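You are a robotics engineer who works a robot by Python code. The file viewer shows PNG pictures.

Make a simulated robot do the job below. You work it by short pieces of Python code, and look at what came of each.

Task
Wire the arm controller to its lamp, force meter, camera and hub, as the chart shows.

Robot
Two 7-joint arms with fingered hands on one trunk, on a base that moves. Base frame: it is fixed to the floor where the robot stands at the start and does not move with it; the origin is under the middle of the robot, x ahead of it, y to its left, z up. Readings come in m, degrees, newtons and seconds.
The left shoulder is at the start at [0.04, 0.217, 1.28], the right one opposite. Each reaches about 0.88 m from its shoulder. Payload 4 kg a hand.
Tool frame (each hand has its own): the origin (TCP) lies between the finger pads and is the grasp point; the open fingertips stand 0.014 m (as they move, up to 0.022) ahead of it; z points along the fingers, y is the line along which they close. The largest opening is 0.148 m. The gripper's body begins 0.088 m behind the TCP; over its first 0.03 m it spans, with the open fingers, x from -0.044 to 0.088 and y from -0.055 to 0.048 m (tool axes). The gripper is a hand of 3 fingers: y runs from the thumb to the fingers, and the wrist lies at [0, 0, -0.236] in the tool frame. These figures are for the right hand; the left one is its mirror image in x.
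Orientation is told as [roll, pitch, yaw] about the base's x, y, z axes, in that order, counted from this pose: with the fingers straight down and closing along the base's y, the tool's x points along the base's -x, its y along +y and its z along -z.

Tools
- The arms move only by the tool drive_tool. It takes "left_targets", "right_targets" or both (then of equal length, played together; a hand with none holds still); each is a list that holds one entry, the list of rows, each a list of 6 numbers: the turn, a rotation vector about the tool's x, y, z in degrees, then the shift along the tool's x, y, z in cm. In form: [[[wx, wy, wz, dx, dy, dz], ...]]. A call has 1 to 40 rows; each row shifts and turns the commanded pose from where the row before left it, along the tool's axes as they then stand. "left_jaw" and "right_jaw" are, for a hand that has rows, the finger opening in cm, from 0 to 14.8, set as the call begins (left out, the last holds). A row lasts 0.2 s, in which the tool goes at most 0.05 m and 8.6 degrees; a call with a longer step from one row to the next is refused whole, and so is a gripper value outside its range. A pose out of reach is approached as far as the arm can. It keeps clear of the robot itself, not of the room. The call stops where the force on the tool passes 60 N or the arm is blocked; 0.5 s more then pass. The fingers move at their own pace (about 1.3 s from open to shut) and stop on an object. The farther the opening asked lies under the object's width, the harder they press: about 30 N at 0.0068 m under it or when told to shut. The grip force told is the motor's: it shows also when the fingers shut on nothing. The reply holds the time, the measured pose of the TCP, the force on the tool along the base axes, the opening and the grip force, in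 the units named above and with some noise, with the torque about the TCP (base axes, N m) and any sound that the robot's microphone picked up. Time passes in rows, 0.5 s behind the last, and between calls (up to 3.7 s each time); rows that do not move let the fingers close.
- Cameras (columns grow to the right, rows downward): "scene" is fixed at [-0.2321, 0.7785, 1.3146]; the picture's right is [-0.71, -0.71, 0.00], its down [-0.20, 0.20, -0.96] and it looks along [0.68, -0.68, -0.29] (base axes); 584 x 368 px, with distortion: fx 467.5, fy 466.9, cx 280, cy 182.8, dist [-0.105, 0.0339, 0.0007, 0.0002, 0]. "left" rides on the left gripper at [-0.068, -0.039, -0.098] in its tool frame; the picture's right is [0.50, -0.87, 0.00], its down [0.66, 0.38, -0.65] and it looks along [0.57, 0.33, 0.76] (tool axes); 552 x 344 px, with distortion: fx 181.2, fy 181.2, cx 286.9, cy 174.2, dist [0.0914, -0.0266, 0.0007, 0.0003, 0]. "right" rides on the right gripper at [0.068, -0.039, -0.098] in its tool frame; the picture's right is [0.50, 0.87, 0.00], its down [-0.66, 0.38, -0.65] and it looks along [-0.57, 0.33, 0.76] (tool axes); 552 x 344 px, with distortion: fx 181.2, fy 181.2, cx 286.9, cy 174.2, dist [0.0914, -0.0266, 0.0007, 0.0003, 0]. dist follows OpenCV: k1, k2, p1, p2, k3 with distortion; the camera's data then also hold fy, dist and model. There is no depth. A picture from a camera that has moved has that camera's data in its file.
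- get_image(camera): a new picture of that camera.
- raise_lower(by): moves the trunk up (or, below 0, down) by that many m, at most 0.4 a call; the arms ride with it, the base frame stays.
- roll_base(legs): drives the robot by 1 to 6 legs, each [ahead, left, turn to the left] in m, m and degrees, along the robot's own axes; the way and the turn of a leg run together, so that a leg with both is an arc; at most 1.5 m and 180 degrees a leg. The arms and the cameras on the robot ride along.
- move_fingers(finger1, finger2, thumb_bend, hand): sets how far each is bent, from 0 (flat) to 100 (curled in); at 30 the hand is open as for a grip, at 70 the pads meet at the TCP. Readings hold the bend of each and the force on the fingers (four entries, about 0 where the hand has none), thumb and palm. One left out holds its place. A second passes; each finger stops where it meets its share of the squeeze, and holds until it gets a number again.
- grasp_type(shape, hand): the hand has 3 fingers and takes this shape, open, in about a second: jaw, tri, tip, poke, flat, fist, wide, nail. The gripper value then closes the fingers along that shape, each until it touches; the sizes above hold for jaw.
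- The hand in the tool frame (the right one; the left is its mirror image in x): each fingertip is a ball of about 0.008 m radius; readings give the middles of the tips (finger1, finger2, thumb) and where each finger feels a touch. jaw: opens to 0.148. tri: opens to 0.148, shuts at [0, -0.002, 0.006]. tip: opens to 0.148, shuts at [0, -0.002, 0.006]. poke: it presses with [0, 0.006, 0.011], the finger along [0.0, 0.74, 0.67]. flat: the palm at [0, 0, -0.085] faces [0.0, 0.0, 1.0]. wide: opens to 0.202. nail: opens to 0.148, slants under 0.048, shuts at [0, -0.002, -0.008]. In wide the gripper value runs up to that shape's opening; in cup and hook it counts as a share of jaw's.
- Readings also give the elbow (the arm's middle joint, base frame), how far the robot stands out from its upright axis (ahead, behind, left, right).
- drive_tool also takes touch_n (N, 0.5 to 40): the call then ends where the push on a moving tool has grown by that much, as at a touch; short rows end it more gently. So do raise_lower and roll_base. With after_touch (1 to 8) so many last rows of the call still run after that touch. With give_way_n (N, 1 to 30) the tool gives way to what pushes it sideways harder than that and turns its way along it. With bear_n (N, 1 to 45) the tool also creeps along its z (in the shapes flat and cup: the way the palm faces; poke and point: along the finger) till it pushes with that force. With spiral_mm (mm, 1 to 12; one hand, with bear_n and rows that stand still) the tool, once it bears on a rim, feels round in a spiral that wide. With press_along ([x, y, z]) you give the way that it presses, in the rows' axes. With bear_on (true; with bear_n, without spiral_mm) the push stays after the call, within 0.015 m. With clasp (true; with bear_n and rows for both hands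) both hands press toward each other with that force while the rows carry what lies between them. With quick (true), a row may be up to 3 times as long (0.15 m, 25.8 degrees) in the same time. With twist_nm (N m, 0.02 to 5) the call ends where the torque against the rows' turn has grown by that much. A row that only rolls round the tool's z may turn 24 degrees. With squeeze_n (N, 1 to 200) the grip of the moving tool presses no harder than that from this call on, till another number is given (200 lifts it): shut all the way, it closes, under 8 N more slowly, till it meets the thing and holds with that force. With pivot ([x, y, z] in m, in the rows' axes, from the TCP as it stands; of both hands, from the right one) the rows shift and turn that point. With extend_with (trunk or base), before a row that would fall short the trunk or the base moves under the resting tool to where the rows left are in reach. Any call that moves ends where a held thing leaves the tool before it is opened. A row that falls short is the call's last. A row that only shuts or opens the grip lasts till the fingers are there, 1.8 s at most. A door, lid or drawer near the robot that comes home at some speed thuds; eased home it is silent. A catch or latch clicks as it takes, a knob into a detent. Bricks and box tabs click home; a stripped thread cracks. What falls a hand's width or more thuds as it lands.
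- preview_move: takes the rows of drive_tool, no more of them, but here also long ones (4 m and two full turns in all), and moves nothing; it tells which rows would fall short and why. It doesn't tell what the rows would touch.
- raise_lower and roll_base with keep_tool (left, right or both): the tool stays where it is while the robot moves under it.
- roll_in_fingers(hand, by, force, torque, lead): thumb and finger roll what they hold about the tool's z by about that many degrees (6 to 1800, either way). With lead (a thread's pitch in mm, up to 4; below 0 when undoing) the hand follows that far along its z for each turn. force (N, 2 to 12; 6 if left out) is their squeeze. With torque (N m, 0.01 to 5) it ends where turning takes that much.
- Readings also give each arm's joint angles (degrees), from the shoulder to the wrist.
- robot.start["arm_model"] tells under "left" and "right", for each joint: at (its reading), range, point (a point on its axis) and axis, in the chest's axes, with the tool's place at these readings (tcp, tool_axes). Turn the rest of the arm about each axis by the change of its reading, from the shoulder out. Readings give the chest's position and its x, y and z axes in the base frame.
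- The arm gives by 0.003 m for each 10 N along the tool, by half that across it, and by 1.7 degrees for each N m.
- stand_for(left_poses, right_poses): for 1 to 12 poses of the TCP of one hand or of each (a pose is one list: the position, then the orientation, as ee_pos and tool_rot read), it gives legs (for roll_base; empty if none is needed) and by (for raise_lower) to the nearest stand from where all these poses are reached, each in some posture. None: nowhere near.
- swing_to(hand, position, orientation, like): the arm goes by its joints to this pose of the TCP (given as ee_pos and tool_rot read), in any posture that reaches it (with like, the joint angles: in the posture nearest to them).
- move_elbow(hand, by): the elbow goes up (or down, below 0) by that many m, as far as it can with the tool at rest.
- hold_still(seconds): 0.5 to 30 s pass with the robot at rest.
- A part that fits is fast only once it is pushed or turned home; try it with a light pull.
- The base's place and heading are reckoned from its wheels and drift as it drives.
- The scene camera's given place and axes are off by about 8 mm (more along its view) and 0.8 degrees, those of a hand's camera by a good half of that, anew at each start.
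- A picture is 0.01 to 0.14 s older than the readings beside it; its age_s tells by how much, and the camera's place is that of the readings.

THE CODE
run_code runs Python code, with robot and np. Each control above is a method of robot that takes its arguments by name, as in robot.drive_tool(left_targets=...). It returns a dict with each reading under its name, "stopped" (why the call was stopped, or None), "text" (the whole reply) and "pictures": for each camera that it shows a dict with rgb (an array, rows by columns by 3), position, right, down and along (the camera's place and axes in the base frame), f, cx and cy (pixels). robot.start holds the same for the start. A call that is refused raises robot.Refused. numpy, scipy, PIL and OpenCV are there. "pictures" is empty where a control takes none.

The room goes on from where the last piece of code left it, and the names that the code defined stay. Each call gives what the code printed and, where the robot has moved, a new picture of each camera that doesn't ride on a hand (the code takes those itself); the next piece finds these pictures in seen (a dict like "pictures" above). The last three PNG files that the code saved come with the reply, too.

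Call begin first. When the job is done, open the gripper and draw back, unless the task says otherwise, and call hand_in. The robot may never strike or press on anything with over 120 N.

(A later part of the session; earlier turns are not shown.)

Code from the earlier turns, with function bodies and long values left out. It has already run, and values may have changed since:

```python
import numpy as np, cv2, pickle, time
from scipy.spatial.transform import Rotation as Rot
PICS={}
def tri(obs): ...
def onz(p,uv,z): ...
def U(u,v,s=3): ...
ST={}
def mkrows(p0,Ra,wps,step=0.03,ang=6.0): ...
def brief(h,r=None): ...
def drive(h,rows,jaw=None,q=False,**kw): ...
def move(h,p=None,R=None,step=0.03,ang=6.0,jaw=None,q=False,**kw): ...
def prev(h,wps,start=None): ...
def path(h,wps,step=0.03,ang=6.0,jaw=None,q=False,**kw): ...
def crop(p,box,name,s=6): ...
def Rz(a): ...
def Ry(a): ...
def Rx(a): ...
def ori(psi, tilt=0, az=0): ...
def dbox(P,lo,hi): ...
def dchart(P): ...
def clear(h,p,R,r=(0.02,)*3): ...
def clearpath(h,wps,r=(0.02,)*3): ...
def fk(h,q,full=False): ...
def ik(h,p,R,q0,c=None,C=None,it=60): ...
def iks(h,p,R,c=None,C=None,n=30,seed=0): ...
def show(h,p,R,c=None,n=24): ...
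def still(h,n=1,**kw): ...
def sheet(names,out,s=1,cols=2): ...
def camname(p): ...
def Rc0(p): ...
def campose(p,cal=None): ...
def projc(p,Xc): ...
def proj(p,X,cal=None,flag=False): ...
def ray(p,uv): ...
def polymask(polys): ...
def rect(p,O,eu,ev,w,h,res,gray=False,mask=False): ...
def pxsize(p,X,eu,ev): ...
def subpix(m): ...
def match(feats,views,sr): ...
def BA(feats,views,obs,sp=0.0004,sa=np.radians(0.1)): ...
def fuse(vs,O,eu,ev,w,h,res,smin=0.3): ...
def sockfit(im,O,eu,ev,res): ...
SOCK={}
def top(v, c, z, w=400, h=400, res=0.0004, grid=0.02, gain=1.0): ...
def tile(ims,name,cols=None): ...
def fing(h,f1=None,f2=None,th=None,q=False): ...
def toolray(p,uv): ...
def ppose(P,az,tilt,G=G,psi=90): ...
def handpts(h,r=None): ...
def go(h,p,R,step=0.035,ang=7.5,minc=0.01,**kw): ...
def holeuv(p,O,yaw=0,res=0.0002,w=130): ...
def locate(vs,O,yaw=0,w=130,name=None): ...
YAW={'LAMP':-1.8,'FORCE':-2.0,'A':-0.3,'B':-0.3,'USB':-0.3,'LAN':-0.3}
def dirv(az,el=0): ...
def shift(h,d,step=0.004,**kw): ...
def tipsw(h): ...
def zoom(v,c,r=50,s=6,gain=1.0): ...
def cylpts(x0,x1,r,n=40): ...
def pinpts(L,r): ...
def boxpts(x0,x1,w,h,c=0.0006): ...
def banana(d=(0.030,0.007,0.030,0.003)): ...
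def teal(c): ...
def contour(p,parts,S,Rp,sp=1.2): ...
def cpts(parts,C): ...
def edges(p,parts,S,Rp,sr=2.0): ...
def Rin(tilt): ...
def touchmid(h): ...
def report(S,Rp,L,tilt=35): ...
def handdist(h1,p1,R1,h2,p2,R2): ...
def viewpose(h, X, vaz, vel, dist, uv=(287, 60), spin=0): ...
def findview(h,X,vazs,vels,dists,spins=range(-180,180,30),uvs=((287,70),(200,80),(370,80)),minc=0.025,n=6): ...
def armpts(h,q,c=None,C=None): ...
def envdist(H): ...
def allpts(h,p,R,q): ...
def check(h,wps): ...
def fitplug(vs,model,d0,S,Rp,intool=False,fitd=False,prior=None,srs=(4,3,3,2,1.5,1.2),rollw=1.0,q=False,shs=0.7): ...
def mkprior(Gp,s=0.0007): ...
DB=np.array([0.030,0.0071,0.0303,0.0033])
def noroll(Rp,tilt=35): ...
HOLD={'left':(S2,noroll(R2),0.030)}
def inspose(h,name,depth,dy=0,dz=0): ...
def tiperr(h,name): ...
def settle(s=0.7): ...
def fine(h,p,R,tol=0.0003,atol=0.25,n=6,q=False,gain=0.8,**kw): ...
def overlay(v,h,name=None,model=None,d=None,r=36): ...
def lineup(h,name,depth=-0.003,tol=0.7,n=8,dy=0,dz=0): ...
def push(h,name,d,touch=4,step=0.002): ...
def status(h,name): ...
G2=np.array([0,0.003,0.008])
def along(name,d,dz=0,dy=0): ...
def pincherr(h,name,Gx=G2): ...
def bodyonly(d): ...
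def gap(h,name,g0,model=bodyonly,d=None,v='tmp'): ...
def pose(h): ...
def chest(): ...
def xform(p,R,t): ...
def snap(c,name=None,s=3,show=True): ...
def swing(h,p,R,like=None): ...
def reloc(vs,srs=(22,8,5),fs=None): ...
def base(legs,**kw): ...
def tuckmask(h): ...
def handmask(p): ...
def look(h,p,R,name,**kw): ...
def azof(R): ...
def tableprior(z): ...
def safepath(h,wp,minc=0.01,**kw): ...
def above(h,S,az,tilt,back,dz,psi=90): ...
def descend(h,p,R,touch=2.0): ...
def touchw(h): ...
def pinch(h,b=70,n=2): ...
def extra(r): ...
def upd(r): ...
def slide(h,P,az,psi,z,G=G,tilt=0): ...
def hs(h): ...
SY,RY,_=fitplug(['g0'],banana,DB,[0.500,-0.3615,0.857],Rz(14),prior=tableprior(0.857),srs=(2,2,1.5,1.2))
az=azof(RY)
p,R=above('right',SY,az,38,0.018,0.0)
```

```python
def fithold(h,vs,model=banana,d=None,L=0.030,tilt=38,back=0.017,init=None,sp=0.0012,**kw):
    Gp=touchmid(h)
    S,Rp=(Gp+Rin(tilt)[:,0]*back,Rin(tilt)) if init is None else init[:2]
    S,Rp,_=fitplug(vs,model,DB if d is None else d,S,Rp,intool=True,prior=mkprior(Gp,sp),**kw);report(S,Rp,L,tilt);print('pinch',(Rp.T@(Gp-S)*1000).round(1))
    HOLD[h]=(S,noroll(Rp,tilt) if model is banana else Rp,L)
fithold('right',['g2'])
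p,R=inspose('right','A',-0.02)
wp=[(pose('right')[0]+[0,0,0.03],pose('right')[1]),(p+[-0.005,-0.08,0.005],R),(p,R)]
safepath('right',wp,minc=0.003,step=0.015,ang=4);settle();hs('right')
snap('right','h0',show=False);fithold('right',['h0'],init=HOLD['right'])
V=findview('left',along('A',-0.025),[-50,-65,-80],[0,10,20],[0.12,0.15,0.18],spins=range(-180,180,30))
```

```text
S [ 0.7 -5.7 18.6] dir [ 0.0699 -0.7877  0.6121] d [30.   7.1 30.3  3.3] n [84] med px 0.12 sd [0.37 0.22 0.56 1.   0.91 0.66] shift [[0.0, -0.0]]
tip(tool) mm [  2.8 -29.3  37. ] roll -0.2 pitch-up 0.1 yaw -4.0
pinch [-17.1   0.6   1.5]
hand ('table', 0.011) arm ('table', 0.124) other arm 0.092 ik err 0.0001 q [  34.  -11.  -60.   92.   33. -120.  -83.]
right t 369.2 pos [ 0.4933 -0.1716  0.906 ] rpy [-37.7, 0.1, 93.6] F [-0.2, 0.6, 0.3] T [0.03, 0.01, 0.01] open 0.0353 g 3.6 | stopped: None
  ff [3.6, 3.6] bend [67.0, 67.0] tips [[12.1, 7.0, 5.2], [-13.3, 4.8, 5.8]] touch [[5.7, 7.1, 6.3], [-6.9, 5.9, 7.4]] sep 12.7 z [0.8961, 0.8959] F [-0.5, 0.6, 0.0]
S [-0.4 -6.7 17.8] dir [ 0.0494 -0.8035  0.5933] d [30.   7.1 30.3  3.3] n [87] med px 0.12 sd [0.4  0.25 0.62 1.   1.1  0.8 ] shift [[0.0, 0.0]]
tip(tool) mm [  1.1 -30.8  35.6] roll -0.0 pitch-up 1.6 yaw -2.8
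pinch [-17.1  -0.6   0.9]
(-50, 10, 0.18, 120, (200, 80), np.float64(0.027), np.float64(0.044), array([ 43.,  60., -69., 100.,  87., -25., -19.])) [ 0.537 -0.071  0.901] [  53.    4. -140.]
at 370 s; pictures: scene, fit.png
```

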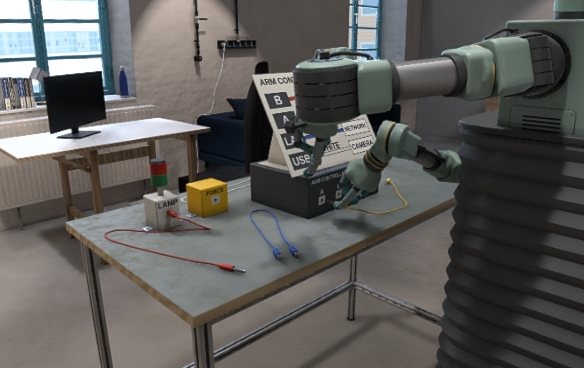

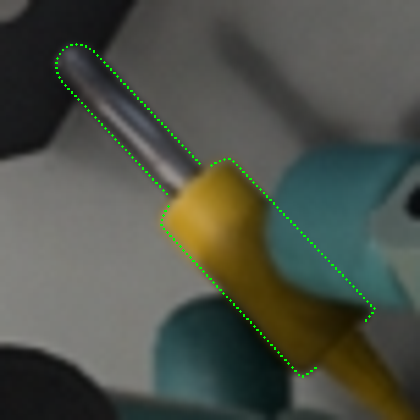

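```python
V=findview('left',along('A',-0.025),[-50,-60,-70],[10,20,28],[0.18,0.21],spins=range(60,200,20),minc=0.035)
pv,Rv=V[0][9],V[0][10]
safepath('left',[(pv+[-0.02,0.03,0.06],Rv),(pv,Rv)],minc=0.02);settle()
def obs(h,nm):
    o='left' if h=='right' else 'right';snap(h,nm+'a',show=False);P=snap(o,nm+'b',show=False);P['held']=pose(h);return [nm+'a',nm+'b']
vs=obs('right','h1');fithold('right',vs,init=HOLD['right'],sp=0.003)
tile([overlay(vs[0],'right','A'),overlay(vs[1],'right','A',r=40)],'a.png')
```

```text
(-70, 10, 0.21, 120, (200, 80), np.float64(0.037), np.float64(0.083), array([ 50.,  53., -67.,  76., 138., -54., -66.])) [ 0.561 -0.05   0.907] [  53.    4. -160.]
(-60, 10, 0.21, 120, (200, 80), np.float64(0.045), np.float64(0.071), array([ 45.,  60., -67.,  90., 123., -37., -54.])) [ 0.54  -0.047  0.907] [  53.    4. -150.]
(-50, 10, 0.21, 140, (200, 80), np.float64(0.037), np.float64(0.047), array([ 34.,  65., -61., 112.,  51., -26.,  -3.])) [ 0.519 -0.052  0.93 ] [  52.   24. -144.]
(-50, 10, 0.21, 120, (200, 80), np.float64(0.047), np.float64(0.054), array([ 43.,  64., -71., 102.,  92., -22., -25.])) [ 0.518 -0.048  0.907] [  53.    4. -140.]
(-60, 20, 0.21, 100, (200, 80), np.float64(0.044), np.float64(0.072), array([ 54.,  57., -72.,  84., 127., -55., -27.])) [ 0.532 -0.047  0.903] [  42.  -15. -144.]
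(-50, 20, 0.21, 100, (200, 80), np.float64(0.044), np.float64(0.059), array([ 50.,  62., -73.,  97., 110., -42., -10.])) [ 0.51  -0.049  0.903] [  42.  -15. -134.]
hand ('chart', 0.03) arm ('table', 0.138) other arm 0.083 ik err 0.0001 q [ 51.  54. -68.  76. 139. -54. -67.]
left t 374.3 pos [ 0.5626 -0.0509  0.9059] rpy [53.2, 3.8, -160.5] F [0.3, 0.7, 0.0] T [0.0, 0.03, -0.05] open 0.0389 g 0.0 | stopped: None
S [-0.6 -7.6 18.7] dir [ 0.0495 -0.8002  0.5977] d [30.   7.1 30.3  3.3] n [86, 100] med px 0.15 sd [0.56 0.38 0.42 1.   0.31 0.37] shift [[0.9, 0.7], [-0.1, 0.8]]
tip(tool) mm [  0.9 -31.6  36.6] roll -0.2 pitch-up 1.2 yaw -2.8
pinch [-18.   -0.7   1.4]
at 375 s; pictures: scene, fit.png, a.png
```

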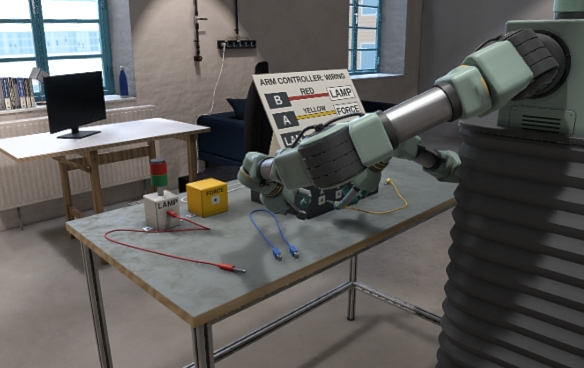

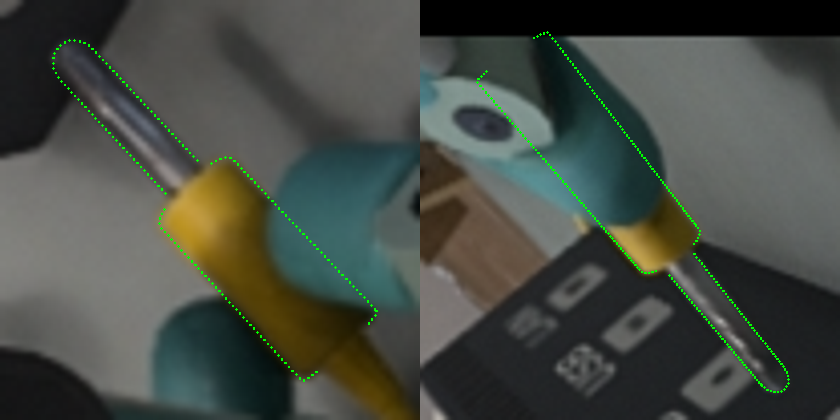

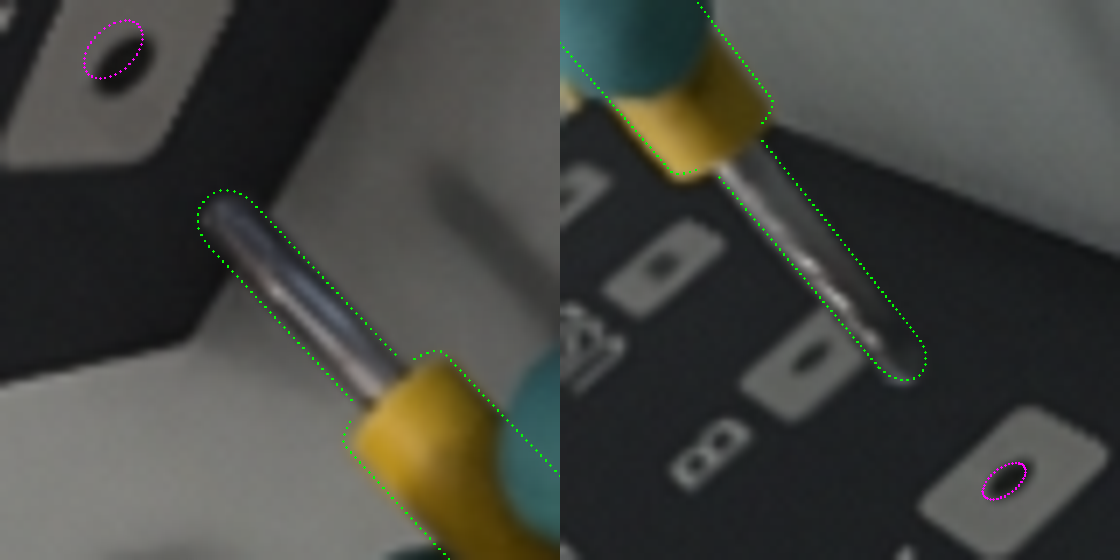

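```python
def anchor(v,name,w=130):
    p=PICS[v];uv,sz,im=holeuv(p,SOCK[name],YAW[name],w=w)
    if uv is None: print('no hole in',v);return False
    o,d=ray(p,uv);e=(SOCK[name]-o)-d*((SOCK[name]-o)@d)
    p['position']=np.array(p['position'])+e;print(v,'anchor mm',(e*1000).round(1),'hole',sz.round(1));p['anch']=e;return True
def relfit(h,name,vs,model=banana,d=None,**kw):
    for v in vs:
        if 'anch' not in PICS[v]: anchor(v,name,130 if model is banana else 170)
    t,R=PICS[vs[0]]['tcp'];S,Rp,L=HOLD[h];e=PICS[vs[0]].get('anch',np.zeros(3));S=HOLD.get(h+'0',HOLD[h])[0]
    pr=None
    if len(vs)==1 or kw.pop('useprior',False): pr=mkprior(R@touchmid(h)+t+e,0.0012)
    Sw,Rw,_=fitplug(vs,model,DB if d is None else d,R@S+t+e,R@Rp,shs=0.15,prior=pr,**kw)
    Rp=R.T@Rw;HOLD[h+'0']=(R.T@(Sw-t-e),Rp,L);HOLD[h]=(R.T@(Sw-t),noroll(Rp) if model is banana else Rp,L)
    eul=Rot.from_matrix(Rz(YAW[name]).T@Rw).as_euler('xyz',degrees=True)
    print('tip rel socket',tiperr(h,name).round(1),'roll %.1f pitch-up %.1f yaw %.1f'%(eul[0],-eul[1],eul[2]))
relfit('right','A',vs)
lineup('right','A',-0.008,tol=1.2);settle(0.5)
vs=obs('right','h2');relfit('right','A',vs);hs('right')
```

```text
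h1a anchor mm [ 1.6 -0.8  0.7] hole [7.8 7.6]
h1b anchor mm [-0.3 -0.3  0.9] hole [7.4 7.4]
S [ 508.9 -171.   896.4] dir [0.9996 0.0185 0.0191] d [30.   7.1 30.3  3.3] n [86, 103] med px 0.17 sd [0.15 0.17 0.13 1.   0.29 0.37] shift [[0.0, 0.0], [-0.0, 0.0]]
tip rel socket [-19.    2.1   1.6] roll -0.3 pitch-up 1.1 yaw 1.4
[[-11.0, 2.1, 1.6], [0.0, 0.8, 1.4], [0.5, -0.7, -0.5]]
h2a anchor mm [ 1.5 -0.5  0.7] hole [7.8 7.6]
h2b anchor mm [-0.3 -0.3  1.1] hole [7.4 7.6]
S [ 520.1 -173.5  893.9] dir [ 0.9997 -0.026   0.0007] d [30.   7.1 30.3  3.3] n [83, 90] med px 0.18 sd [0.16 0.18 0.14 1.   0.27 0.43] shift [[0.0, -0.0], [-0.0, 0.0]]
tip rel socket [-7.7 -1.6 -1.4] roll 0.3 pitch-up 0.0 yaw -1.2
  ff [3.8, 3.6] bend [67.0, 67.0] tips [[12.1, 7.0, 5.2], [-13.3, 4.8, 5.8]] touch [[6.7, 7.4, 7.4], [-6.7, 5.7, 7.7]] sep 13.5 z [0.8937, 0.8945] F [-0.7, 0.2, -1.1]
at 377 s; pictures: scene, fit.png
```

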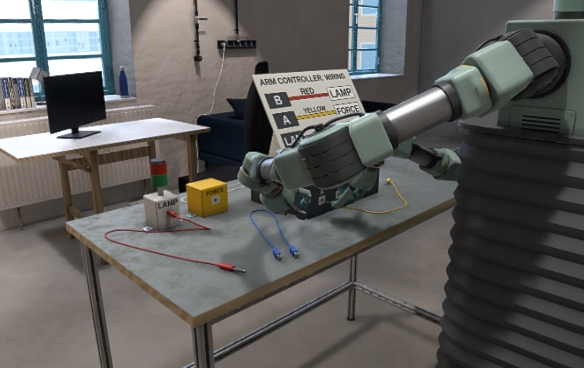

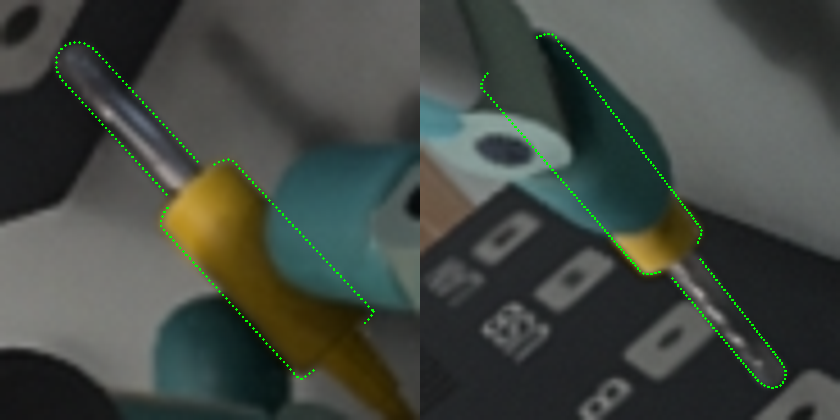

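```python
def feed(h,name,depth,touch=3,step=0.002):
    # straight along the socket axis to that tip depth, correcting the side error on the way
    e=tiperr(h,name)/1000;d=np.array([depth-e[0],-e[1]*0.5,-e[2]*0.5])
    r=shift(h,Rz(YAW[name])@d,step=step,touch_n=touch,q=True);settle(0.5)
    print('tip',tiperr(h,name).round(1),'F',ST[h+'_mean force'],'ff',ST[h+'_finger forces'][:2]);return r
lineup('right','A',-0.003,tol=0.9)
feed('right','A',0.008)
vs=obs('right','h3');tile([overlay(vs[0],'right','A'),overlay(vs[1],'right','A',r=40)],'a.png');hs('right')
```

```text
[[-4.7, -1.6, -1.4], [-1.2, 0.8, 1.4], [0.8, -1.4, -1.0], [0.1, -0.4, -0.6]]
tip [ 7.9  0.8 -0.5] F [-0.08, -0.43, 0.19] ff [3.7, 3.6]
  ff [3.7, 3.6] bend [67.0, 67.0] tips [[12.1, 7.0, 5.2], [-13.3, 4.8, 5.8]] touch [[5.7, 7.0, 6.7], [-6.9, 6.1, 5.7]] sep 12.7 z [0.8957, 0.897] F [-0.3, 0.2, 0.2]
at 382 s; pictures: scene, a.png
```

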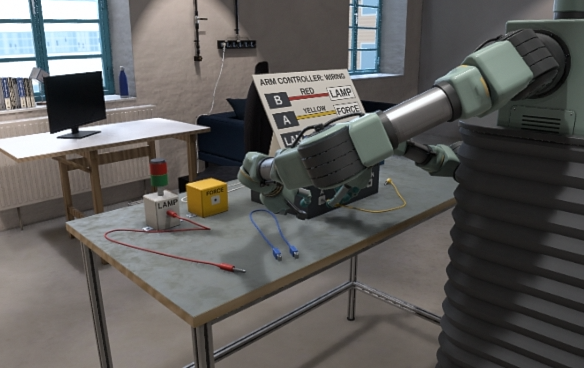

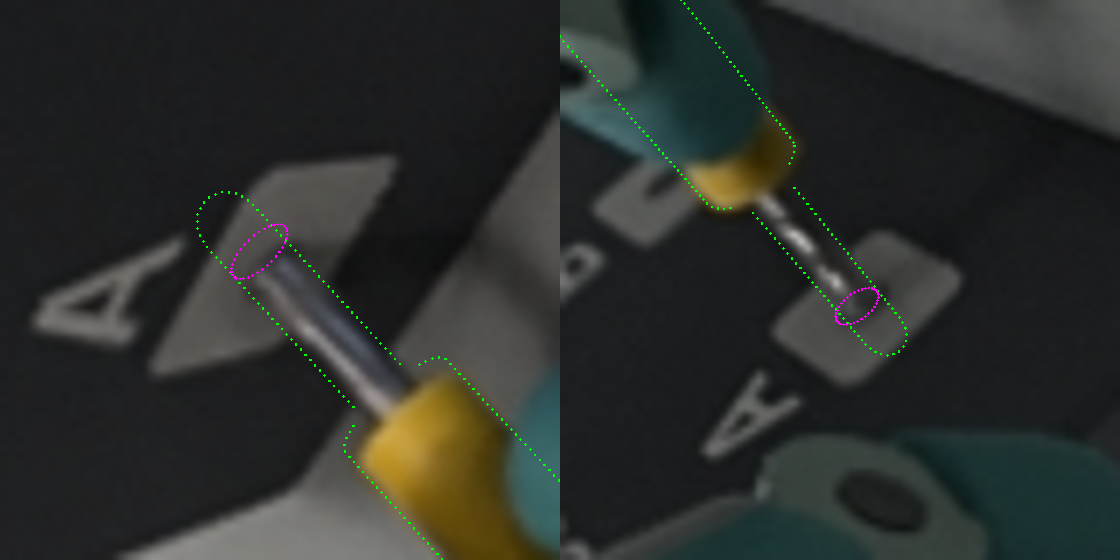

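```python
fing('right',68,68,q=True);hs('right')
feed('right','A',0.021,touch=5);hs('right')
shift('right',[-0.001,0,0],q=True)
fing('right',62,62,q=True)
def toboot(h,name,g,L=0.030,tilt=35,off=None):
    off=np.zeros(3) if off is None else off
    p,R=ppose(along(name,-g-L-0.012,-0.001)-off,YAW[name],tilt,G2)
    move(h,p,R,step=0.005,ang=3,q=True);fine(h,p,R,tol=0.0012,atol=1,n=3)
def gap2(h,name,g0,model=bodyonly,d=None,anch=None,nm='tmp'):
    vs=obs(h,nm)
    if anch:
        for v,e in zip(vs,anch): PICS[v]['position']=PICS[v]['position']+e
    Rw=Rz(YAW[name]);pr=lambda S,R:np.r_[(Rw.T@(S-SOCK[name]))[1:]/0.001,(Rw.T@R[:,0])[1:]/0.03]
    S,R,_=fitplug(vs,model,DB if d is None else d,along(name,-g0),Rw,prior=pr,q=True,shs=0.5);e=Rw.T@(S-SOCK[name])*1000;print('shoulder',e.round(1));return -e[0]/1000
AN=[PICS['h2a']['anch'],PICS['h2b']['anch']]
toboot('right','A',0.011,off=AN[0])
g=gap2('right','A',0.011,anch=AN)
```

```text
ff [0.9, 0.1] bend [69.0, 68.0] tips [[8.2, 7.5, 5.0], [-12.3, 4.2, 4.6]] touch [[5.1, 11.1, 12.9], None] sep None z [0.8881, None] F [0.1, -0.2, 0.3]
  >> ['stopped in row 3 (right hand): the force on the tool changed by as much as was asked; the commanded pose now l']
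tip [ 7.3 -0.7  0.7] F [0.12, 0.45, 0.29] ff [0.1, 0.2]
  ff [0.1, 0.2] bend [68.0, 67.0] tips [[10.2, 5.3, 6.1], [-12.1, 5.7, 5.9]] touch None sep None z [None, None] F [0.7, 0.2, 0.3]
fine [np.float64(1.7), np.float64(0.8)] err mm [-0.31  0.76  0.03] deg 0.1
shoulder [-11.2  -1.3   0.2]
at 390 s; pictures: scene, fit.png
```

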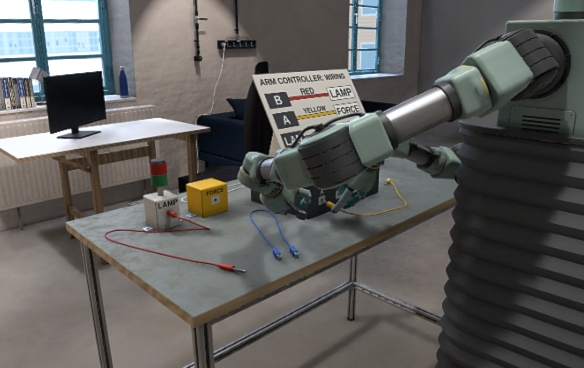

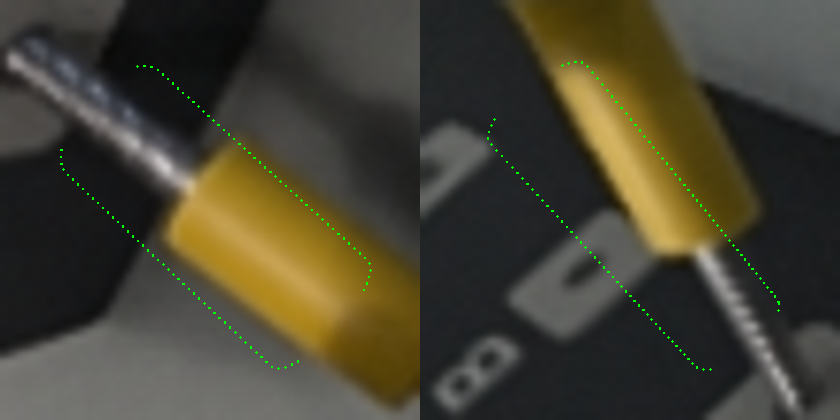

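```python
tile([zoom('tmpa',proj(PICS['tmpa'],along('A',-0.035)),70,5,1.6),zoom('tmpb',proj(PICS['tmpb'],along('A',-0.025)),70,5,1.6)],'a.png')
Sd,Rd,_=fitplug(['tmpa','tmpb'],banana,DB,along('A',-0.024,-0.005),Rz(0)@Ry(-12),shs=0.3,srs=(5,4,3,3,2,1.5))
print((Sd-SOCK['A'])*1000,(Sd+Rd[:,0]*0.03-SOCK['A'])*1000,tipsw('right'))
```

```text
S [ 535.8 -172.2  890.4] dir [0.9787 0.042  0.2012] d [30.   7.1 30.3  3.3] n [106, 115] med px 0.2 sd [0.31 0.29 0.27 1.   0.35 0.36] shift [[-0.2, -0.1], [-0.1, -0.2]]
[-22.0073   0.5004  -4.9693] [7.3524 1.7617 1.0653] [[ 0.4951 -0.1917  0.8912]
 [ 0.4945 -0.1505  0.8907]
 [ 0.4567 -0.1713  0.9172]]
at 390 s; pictures: a.png, fit.png
```

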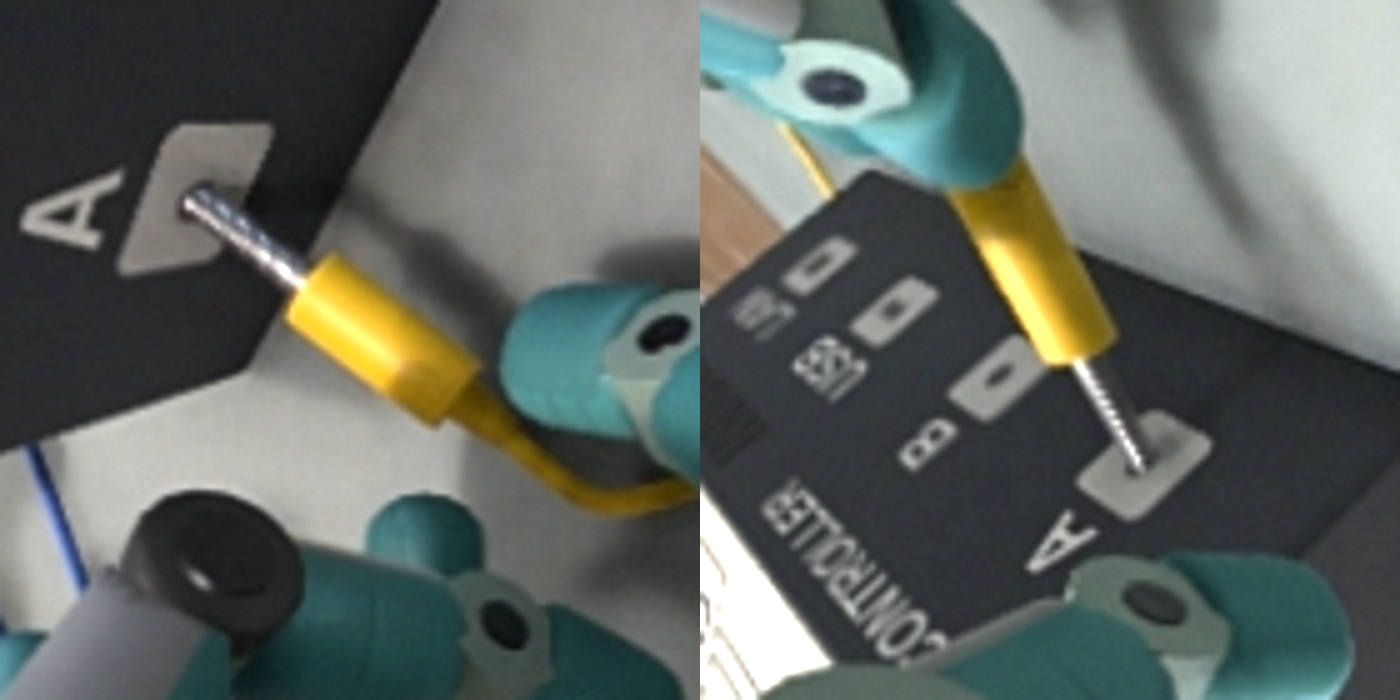

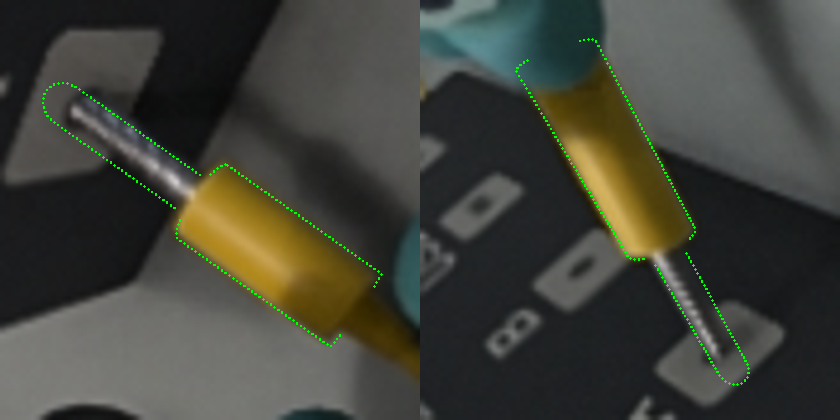

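```python
G67=np.array([0,0.0065,0.007])
Pg=Sd-Rd[:,0]*0.021+[0,0,-0.0007]
R=ori(90,47,azof(Rd));p=Pg-AN[0]-R@G67
move('right',p+[-0.012,0,0.002],R,step=0.005,ang=3,q=True);move('right',p,R,step=0.004,q=True);fine('right',p,R,tol=0.001,atol=1,n=3)
vs=obs('right','h4')
tile([zoom(vs[0],proj(PICS[vs[0]],along('A',-0.035)),55,5,1.6),zoom(vs[1],proj(PICS[vs[1]],along('A',-0.025)),55,5,1.6)],'a.png')
fing('right',67.5,67.5,q=True);hs('right');settle(0.5);hs('right')
t,R=pose('right');HOLD['right']=(R.T@(Sd-t),noroll(R.T@Rd),0.030);HOLD['right0']=(R.T@(Sd-t-AN[0]),R.T@Rd,0.03)
vs=obs('right','h5')
for v,e in zip(vs,AN): PICS[v]['position']=PICS[v]['position']+e;PICS[v]['anch']=e
relfit('right','A',vs)
```

```text
fine [np.float64(0.7)] err mm [0.6  0.29 0.17] deg 0.42
  ff [5.8, 5.6] bend [67.0, 68.0] tips [[13.2, 6.3, 5.3], [-11.4, 4.9, 5.3]] touch [[7.0, 4.8, 5.6], [-5.8, 3.4, 5.4]] sep 12.9 z [0.8872, 0.8883] F [-0.5, 0.1, -0.1]
  ff [5.9, 5.6] bend [67.0, 68.0] tips [[13.2, 6.3, 5.3], [-11.4, 4.9, 5.3]] touch [[7.3, 5.6, 5.9], [-5.8, 3.5, 4.2]] sep 13.4 z [0.8866, 0.8892] F [-0.3, -1.0, -0.2]
S [ 536.4 -174.2  892.1] dir [ 0.9944 -0.0014  0.1058] d [30.   7.1 30.3  3.3] n [79, 95] med px 0.21 sd [0.18 0.18 0.15 1.   0.34 0.52] shift [[0.0, 0.0], [-0.0, 0.0]]
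tip rel socket [ 8.4 -1.5 -0.1] roll 0.1 pitch-up 6.1 yaw 0.2
at 395 s; pictures: scene, a.png, fit.png
```

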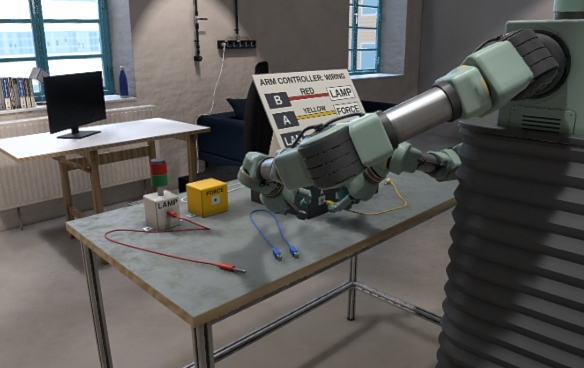

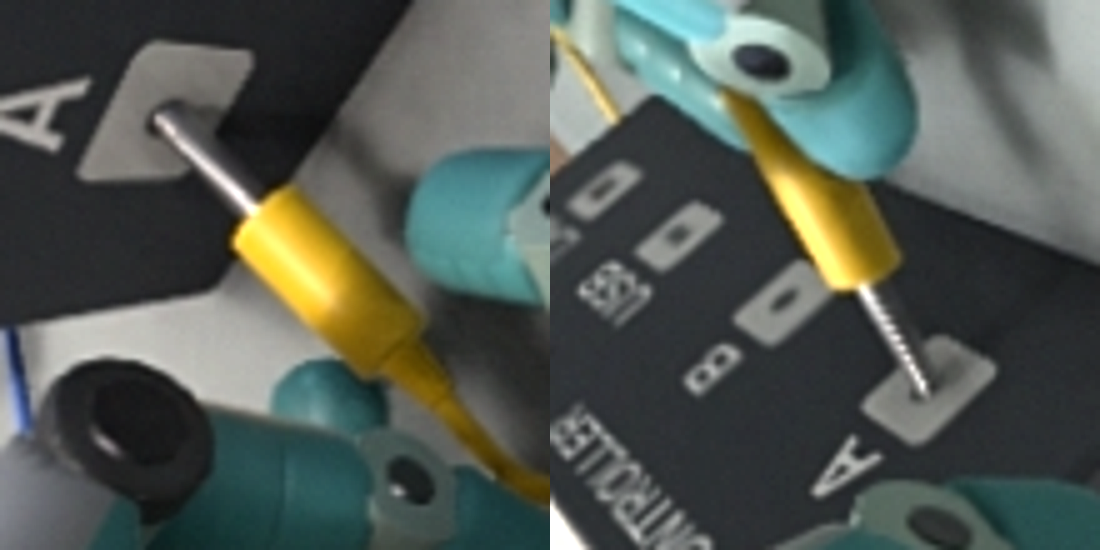

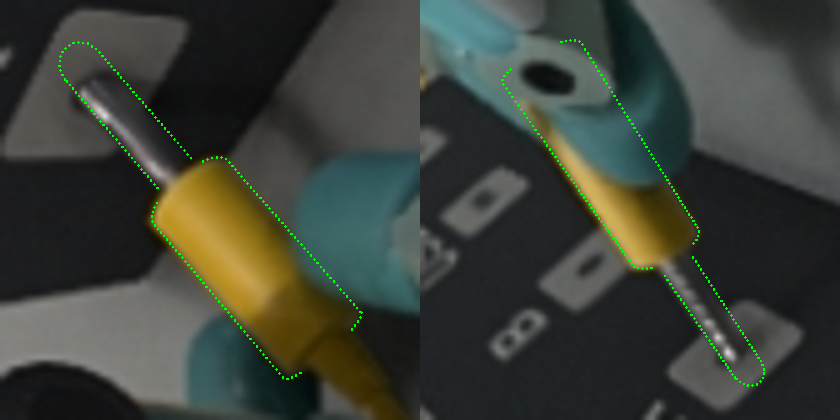

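```python
p,R=inspose('right','A',0.0095,dy=-0.0005);r=move('right',p,R,step=0.002,ang=1.5,touch_n=4,q=True);settle(0.5);print(tiperr('right','A'));hs('right')
feed('right','A',0.016,touch=4);hs('right')
feed('right','A',0.023,touch=5);hs('right')
vs=obs('right','h6');tile([overlay(vs[0],'right','A'),overlay(vs[1],'right','A',r=40)],'a.png')
```

```text
[ 9.7991 -0.7664  0.9318]
  ff [6.0, 5.5] bend [67.0, 68.0] tips [[13.2, 6.3, 5.3], [-11.4, 4.9, 5.3]] touch [[7.1, 4.6, 4.9], [-5.9, 4.1, 3.9]] sep 13.0 z [0.8945, 0.8956] F [-0.7, -1.2, -0.8]
  >> ['stopped in row 4 (right hand): the force on the tool changed by as much as was asked; the commanded pose now l']
tip [11.6 -1.4 -1.6] F [-1.61, -0.16, -0.24] ff [6.0, 5.6]
  ff [6.0, 5.6] bend [66.0, 68.0] tips [[13.6, 6.8, 6.2], [-11.4, 4.9, 5.3]] touch [[7.0, 5.7, 5.8], [-5.3, 4.6, 3.7]] sep 12.5 z [0.8906, 0.8929] F [-1.3, -0.6, 0.2]
  >> ['stopped in row 4 (right hand): the force on the tool changed by as much as was asked; the commanded pose now l']
tip [15.3 -1.5 -1.8] F [0.0, -1.66, -0.67] ff [2.5, 1.3]
  ff [2.5, 1.3] bend [68.0, 65.0] tips [[10.5, 5.8, 5.9], [-14.0, 7.5, 7.2]] touch [[5.0, 4.3, 5.1], [-8.1, 5.7, 4.0]] sep 13.2 z [0.8918, 0.8917] F [0.5, -1.4, 0.1]
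at 401 s; pictures: scene, a.png
```

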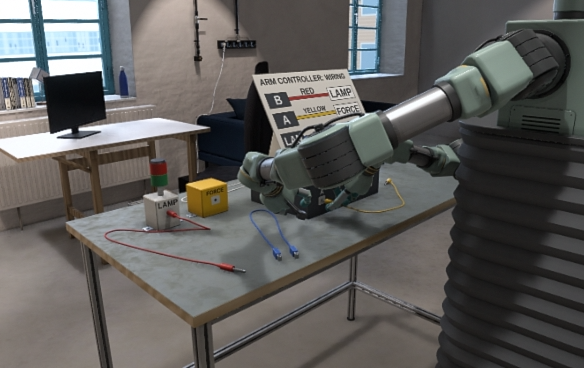

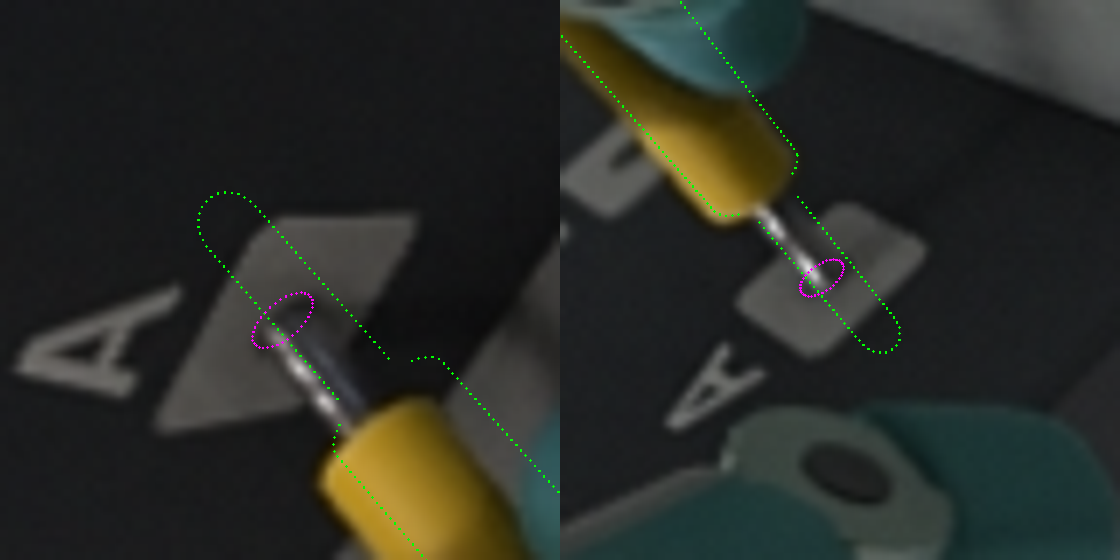

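```python
fing('right',62,62,q=True);settle(0.5)
def wfit(h,name,g0,model=banana,d=None,anch=None,nm='tmp',R0_=None,**kw):
    vs=obs(h,nm)
    if anch:
        for v,e in zip(vs,anch): PICS[v]['position']=PICS[v]['position']+e
    Rw=Rz(YAW[name]);pr=lambda S,R:np.r_[(Rw.T@(S-R[:,0]*((S-SOCK[name])@Rw[:,0])-SOCK[name]))[1:]/0.0008]
    S,R,_=fitplug(vs,model,DB if d is None else d,along(name,-g0),Rw if R0_ is None else R0_,prior=pr,q=True,shs=0.5,**kw);e=Rw.T@(S-SOCK[name])*1000
    eul=Rot.from_matrix(Rw.T@R).as_euler('xyz',degrees=True);print('shoulder',e.round(1),'roll %.1f pitch-up %.1f yaw %.1f'%(eul[0],-eul[1],eul[2]));return S,R
Sd,Rd=wfit('right','A',0.016,bodyonly,anch=AN)
def toboot(h,S,Rd,name,L=0.030,tilt=35,off=None,back=0.012):
    off=np.zeros(3) if off is None else off
    p,R=ppose(S-Rd[:,0]*(L+back)+[0,0,-0.001]-off,YAW[name],tilt,G2)
    move(h,p,R,step=0.005,ang=3,q=True);fine(h,p,R,tol=0.0012,atol=1,n=3)
toboot('right',Sd,Rd,'A',off=AN[0])
vs=obs('right','h7')
tile([zoom(vs[0],proj(PICS[vs[0]],along('A',-0.035)),55,5,1.6),zoom(vs[1],proj(PICS[vs[1]],along('A',-0.025)),55,5,1.6)],'a.png')
```

```text
shoulder [-14.7   0.7  -0.2] roll 0.2 pitch-up 0.2 yaw -0.7
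fine [np.float64(2.6), np.float64(1.4), np.float64(2.4)] err mm [-0.31  0.29 -0.37] deg 0.29
at 408 s; pictures: scene, fit.png, a.png
```

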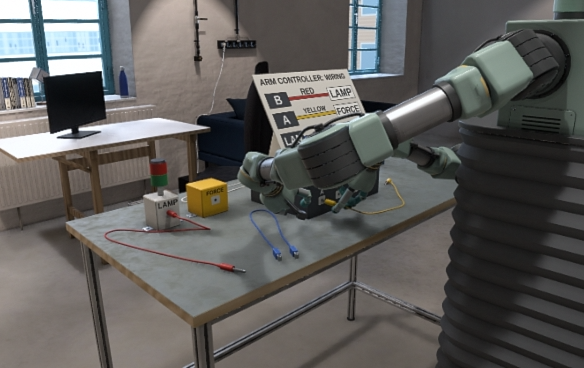

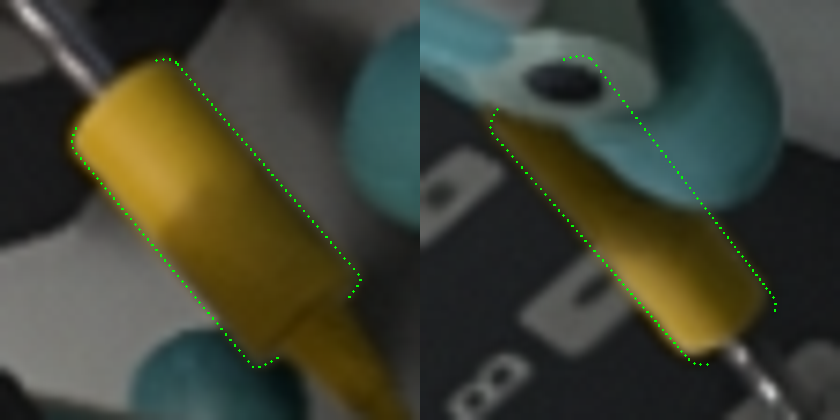

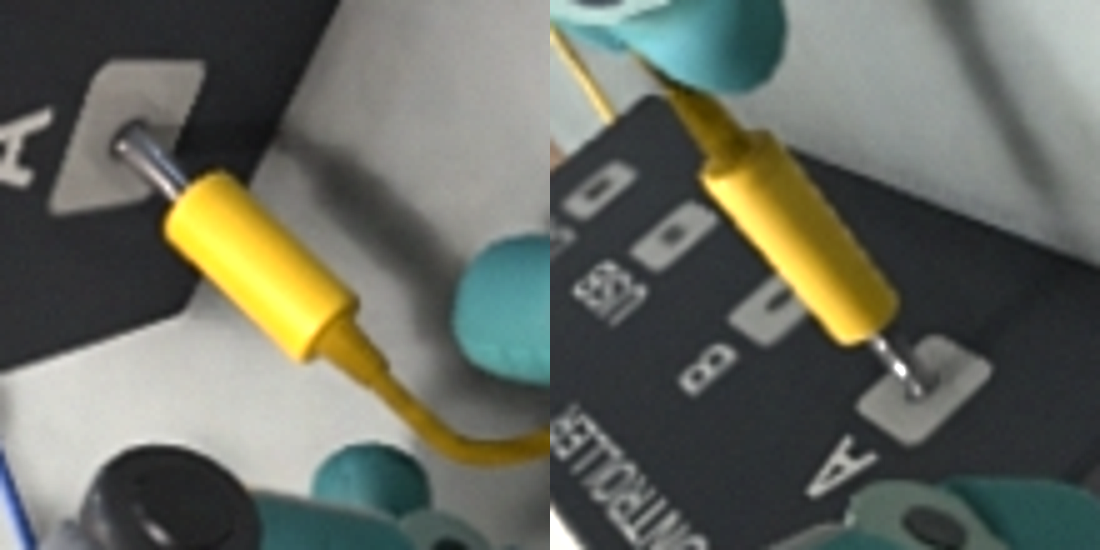

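```python
def heard(r): return [l for l in r['text'].split('\n') if 'heard' in l]
def homepush(h,name,n=8,step=0.004,fmax=17,off=None):
    off=np.zeros(3) if off is None else off;e0=None
    for i in range(n):
        t,R=pose(h);e=Rz(YAW[name]).T@(t+off+R@G2-SOCK[name])
        if e0 is None: e0=e
        d=np.array([step,-0.5*(e[1]-e0[1]),-0.5*(e[2]-e0[2])])
        r=shift(h,Rz(YAW[name])@d,step=0.0021,touch_n=14,q=True);hd=heard(r);r2=settle(0.5);hd+=heard(r2)
        t,R=pose(h);print((Rz(YAW[name]).T@(t+off+R@G2-SOCK[name])*1000).round(1),'F',ST[h+'_mean force'],'ff',ST[h+'_finger forces'][:3],hd)
        if hd or r['stopped'] or -ST[h+'_mean force'][0]>fmax or min(ST[h+'_finger forces'][:2])<0.5: break
    return hd
shift('right',[0.002,0,0],q=True)
fing('right',73,73,q=True);hs('right');settle(0.5);hs('right')
if min(ST['right_finger forces'][:2])>1: homepush('right','A',off=AN[0])
vs=obs('right','h8')
tile([zoom(vs[0],proj(PICS[vs[0]],along('A',-0.025)),55,5,1.6),zoom(vs[1],proj(PICS[vs[1]],along('A',-0.025)),55,5,1.6)],'a.png')
```

```text
ff [6.9, 4.1] bend [71.0, 71.0] tips [[7.8, 1.6, 5.8], [-7.0, 0.8, 3.3]] touch [[5.1, -1.0, 7.6], [-1.8, -1.6, 6.8]] sep 7.0 z [0.896, 0.897] F [-3.0, 0.1, 0.1]
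  ff [7.6, 4.0] bend [70.0, 71.0] tips [[6.5, 3.1, 4.8], [-6.5, 2.6, 5.1]] touch [[4.2, 0.3, 6.7], [-2.0, -0.4, 7.3]] sep 6.3 z [0.8955, 0.8954] F [-2.0, -0.6, 0.5]
[-52.9   1.9  -1.6] F [-4.29, 0.12, 0.06] ff [8.5, 4.5, 0.0] []
[-52.3   1.1  -2.2] F [-9.29, -0.8, 0.06] ff [9.9, 6.0, 0.0] []
[-45.5   1.9  -1.3] F [-11.79, -1.48, 0.98] ff [9.5, 6.6, 0.0] []
[-43.8   1.4  -1.9] F [-9.88, 0.4, 0.53] ff [9.1, 6.1, 0.1] []
  >> ['heard: snap']
[-39.4   1.5  -1.3] F [-10.83, -0.09, 0.18] ff [9.3, 6.7, 0.0] ['heard: snap']
at 418 s; pictures: scene, a.png
```

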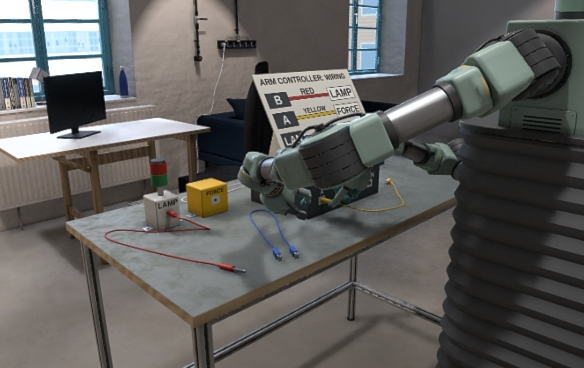

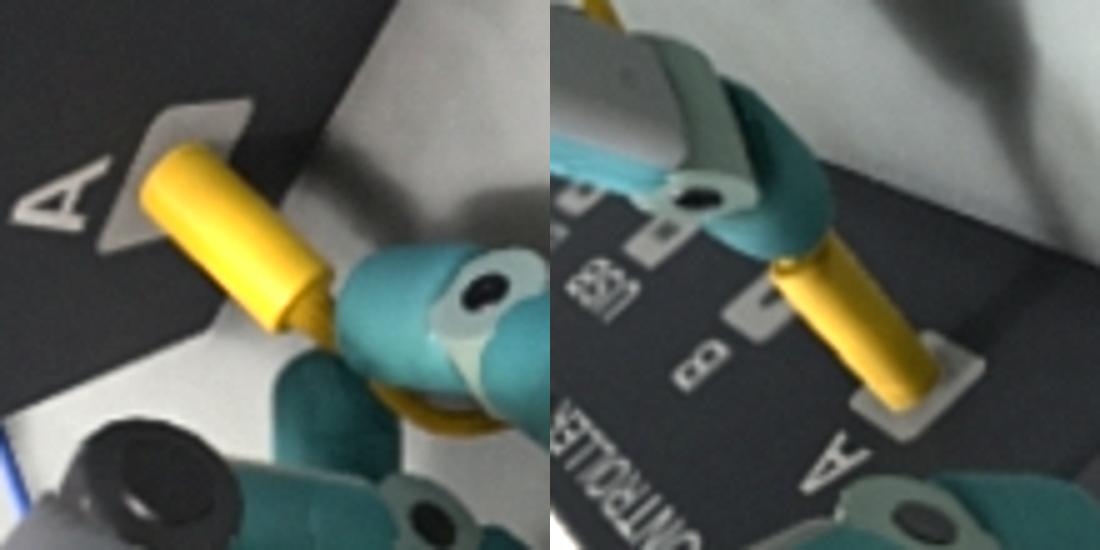

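```python
def seat_release(h,name,more=0.0025):
    shift(h,Rz(YAW[name])@np.array([more,0,0]),step=0.0013,touch_n=6,q=True);settle(0.5);print('seat F',ST[h+'_mean force'])
    shift(h,Rz(YAW[name])@np.array([-0.004,0,0]),step=0.002,q=True)
    fing(h,61,61,q=True)
    shift(h,[-0.003,0,0.018],step=0.005,q=True);settle(0.5)
seat_release('right','A')
Sd,Rd=wfit('right','A',0.0,bodyonly,anch=AN)
safepath('left',[(pv+[-0.03,0.05,0.08],Rv),([0.5,0.08,1.03],ori(110,20,-20))])
safepath('right',[(pose('right')[0]+[-0.02,-0.02,0.06],pose('right')[1]),([0.48,-0.5,0.98],ori(60,15,0))]);settle()
snap('right','y0',2);tile([top('y0',(0.55,-0.5),0.857,600,500,0.0006,grid=0.05)],'a.png')
```

```text
seat F [-14.67, 0.01, 0.06]
shoulder [-0.3 -0.1 -0.7] roll 0.1 pitch-up -0.0 yaw -0.3
hand ('chart', 0.034) arm ('table', 0.145) other arm 0.066 ik err 0.0001 q [  65.   70.  -63.  108.  105.  -92. -116.]
left t 429.1 pos [0.5019 0.0799 1.0314] rpy [-19.1, 6.6, 88.8] F [-0.5, 0.1, 0.6] T [-0.03, 0.04, 0.0] open 0.0391 g 0.1 | stopped: None
hand ('ctrl', 0.031) arm ('table', 0.137) other arm 0.156 ik err 0.09 q [  38.  -23.   29.  119.   32. -164. -118.]
right t 433.5 pos [ 0.4841 -0.5017  0.9823] rpy [-12.9, -7.5, 61.0] F [-0.3, 0.2, -0.1] T [0.03, 0.0, 0.0] open 0.0361 g 0.1 | stopped: None
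at 434 s; pictures: scene, fit.png, y0.png, a.png
```

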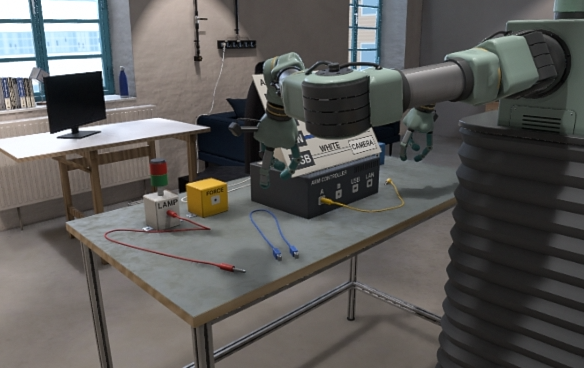

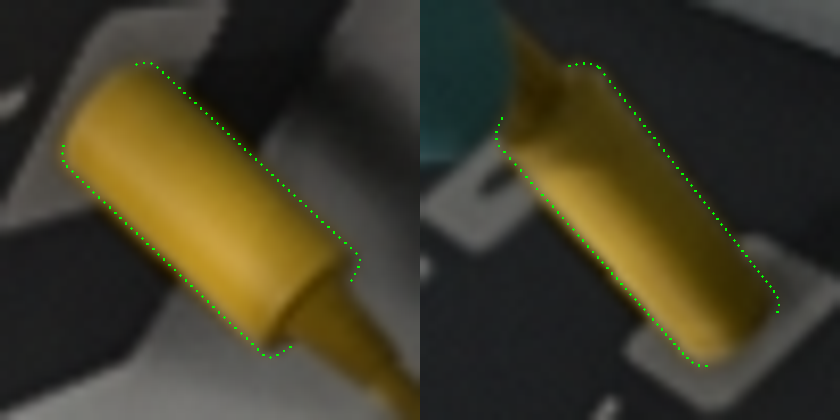

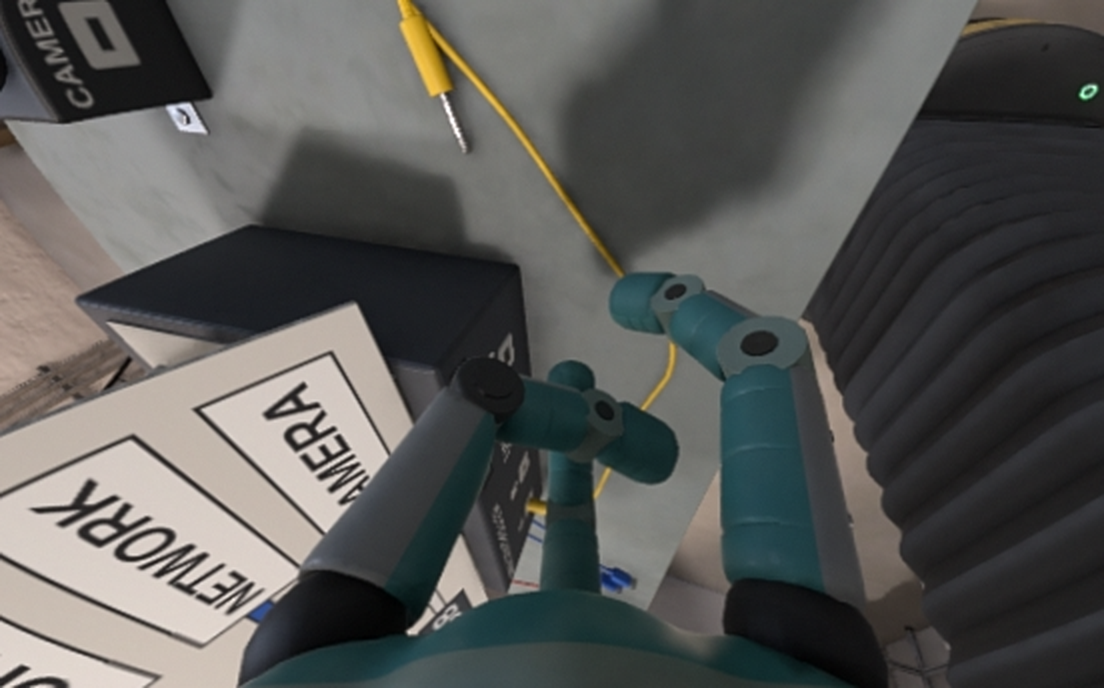

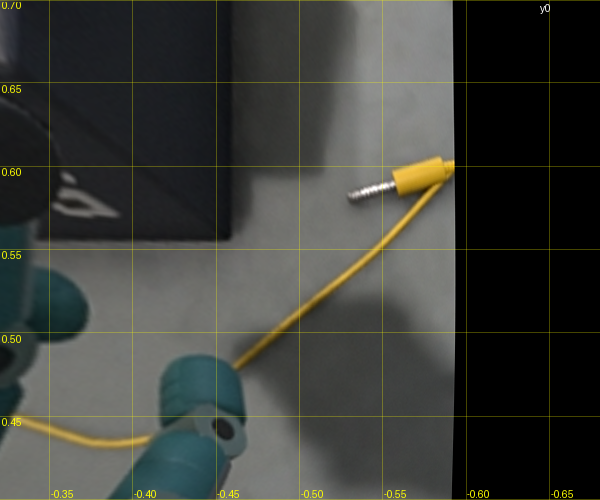

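```python
look('right',[0.58,-0.58,0.93],ori(40,5),'y1');print(ST['right_joint angles'])
look('right',[0.62,-0.61,0.93],ori(-10,5),'y2')
tile([top(v,(0.59,-0.59),0.857,500,500,0.0003,gain=1.5) for v in['y1','y2']],'a.png');sheet(['y1','y2'],'sheet.png',1.5)
```

```text
right t 435.6 pos [ 0.58   -0.5791  0.9281] rpy [-3.0, -3.8, 39.9] F [0.4, -0.2, 0.5] T [0.0, 0.0, 0.03] open 0.0361 g 0.1 | stopped: None
[67.2, 39.0, -71.4, 80.7, 102.0, -104.8, -58.4]
right t 438.1 pos [ 0.6207 -0.613   0.9321] rpy [0.6, -4.9, -10.3] F [-0.5, -0.4, 0.0] T [-0.02, -0.04, 0.01] open 0.0361 g 0.0 | stopped: None
at 439 s; pictures: scene, a.png, sheet.png
```

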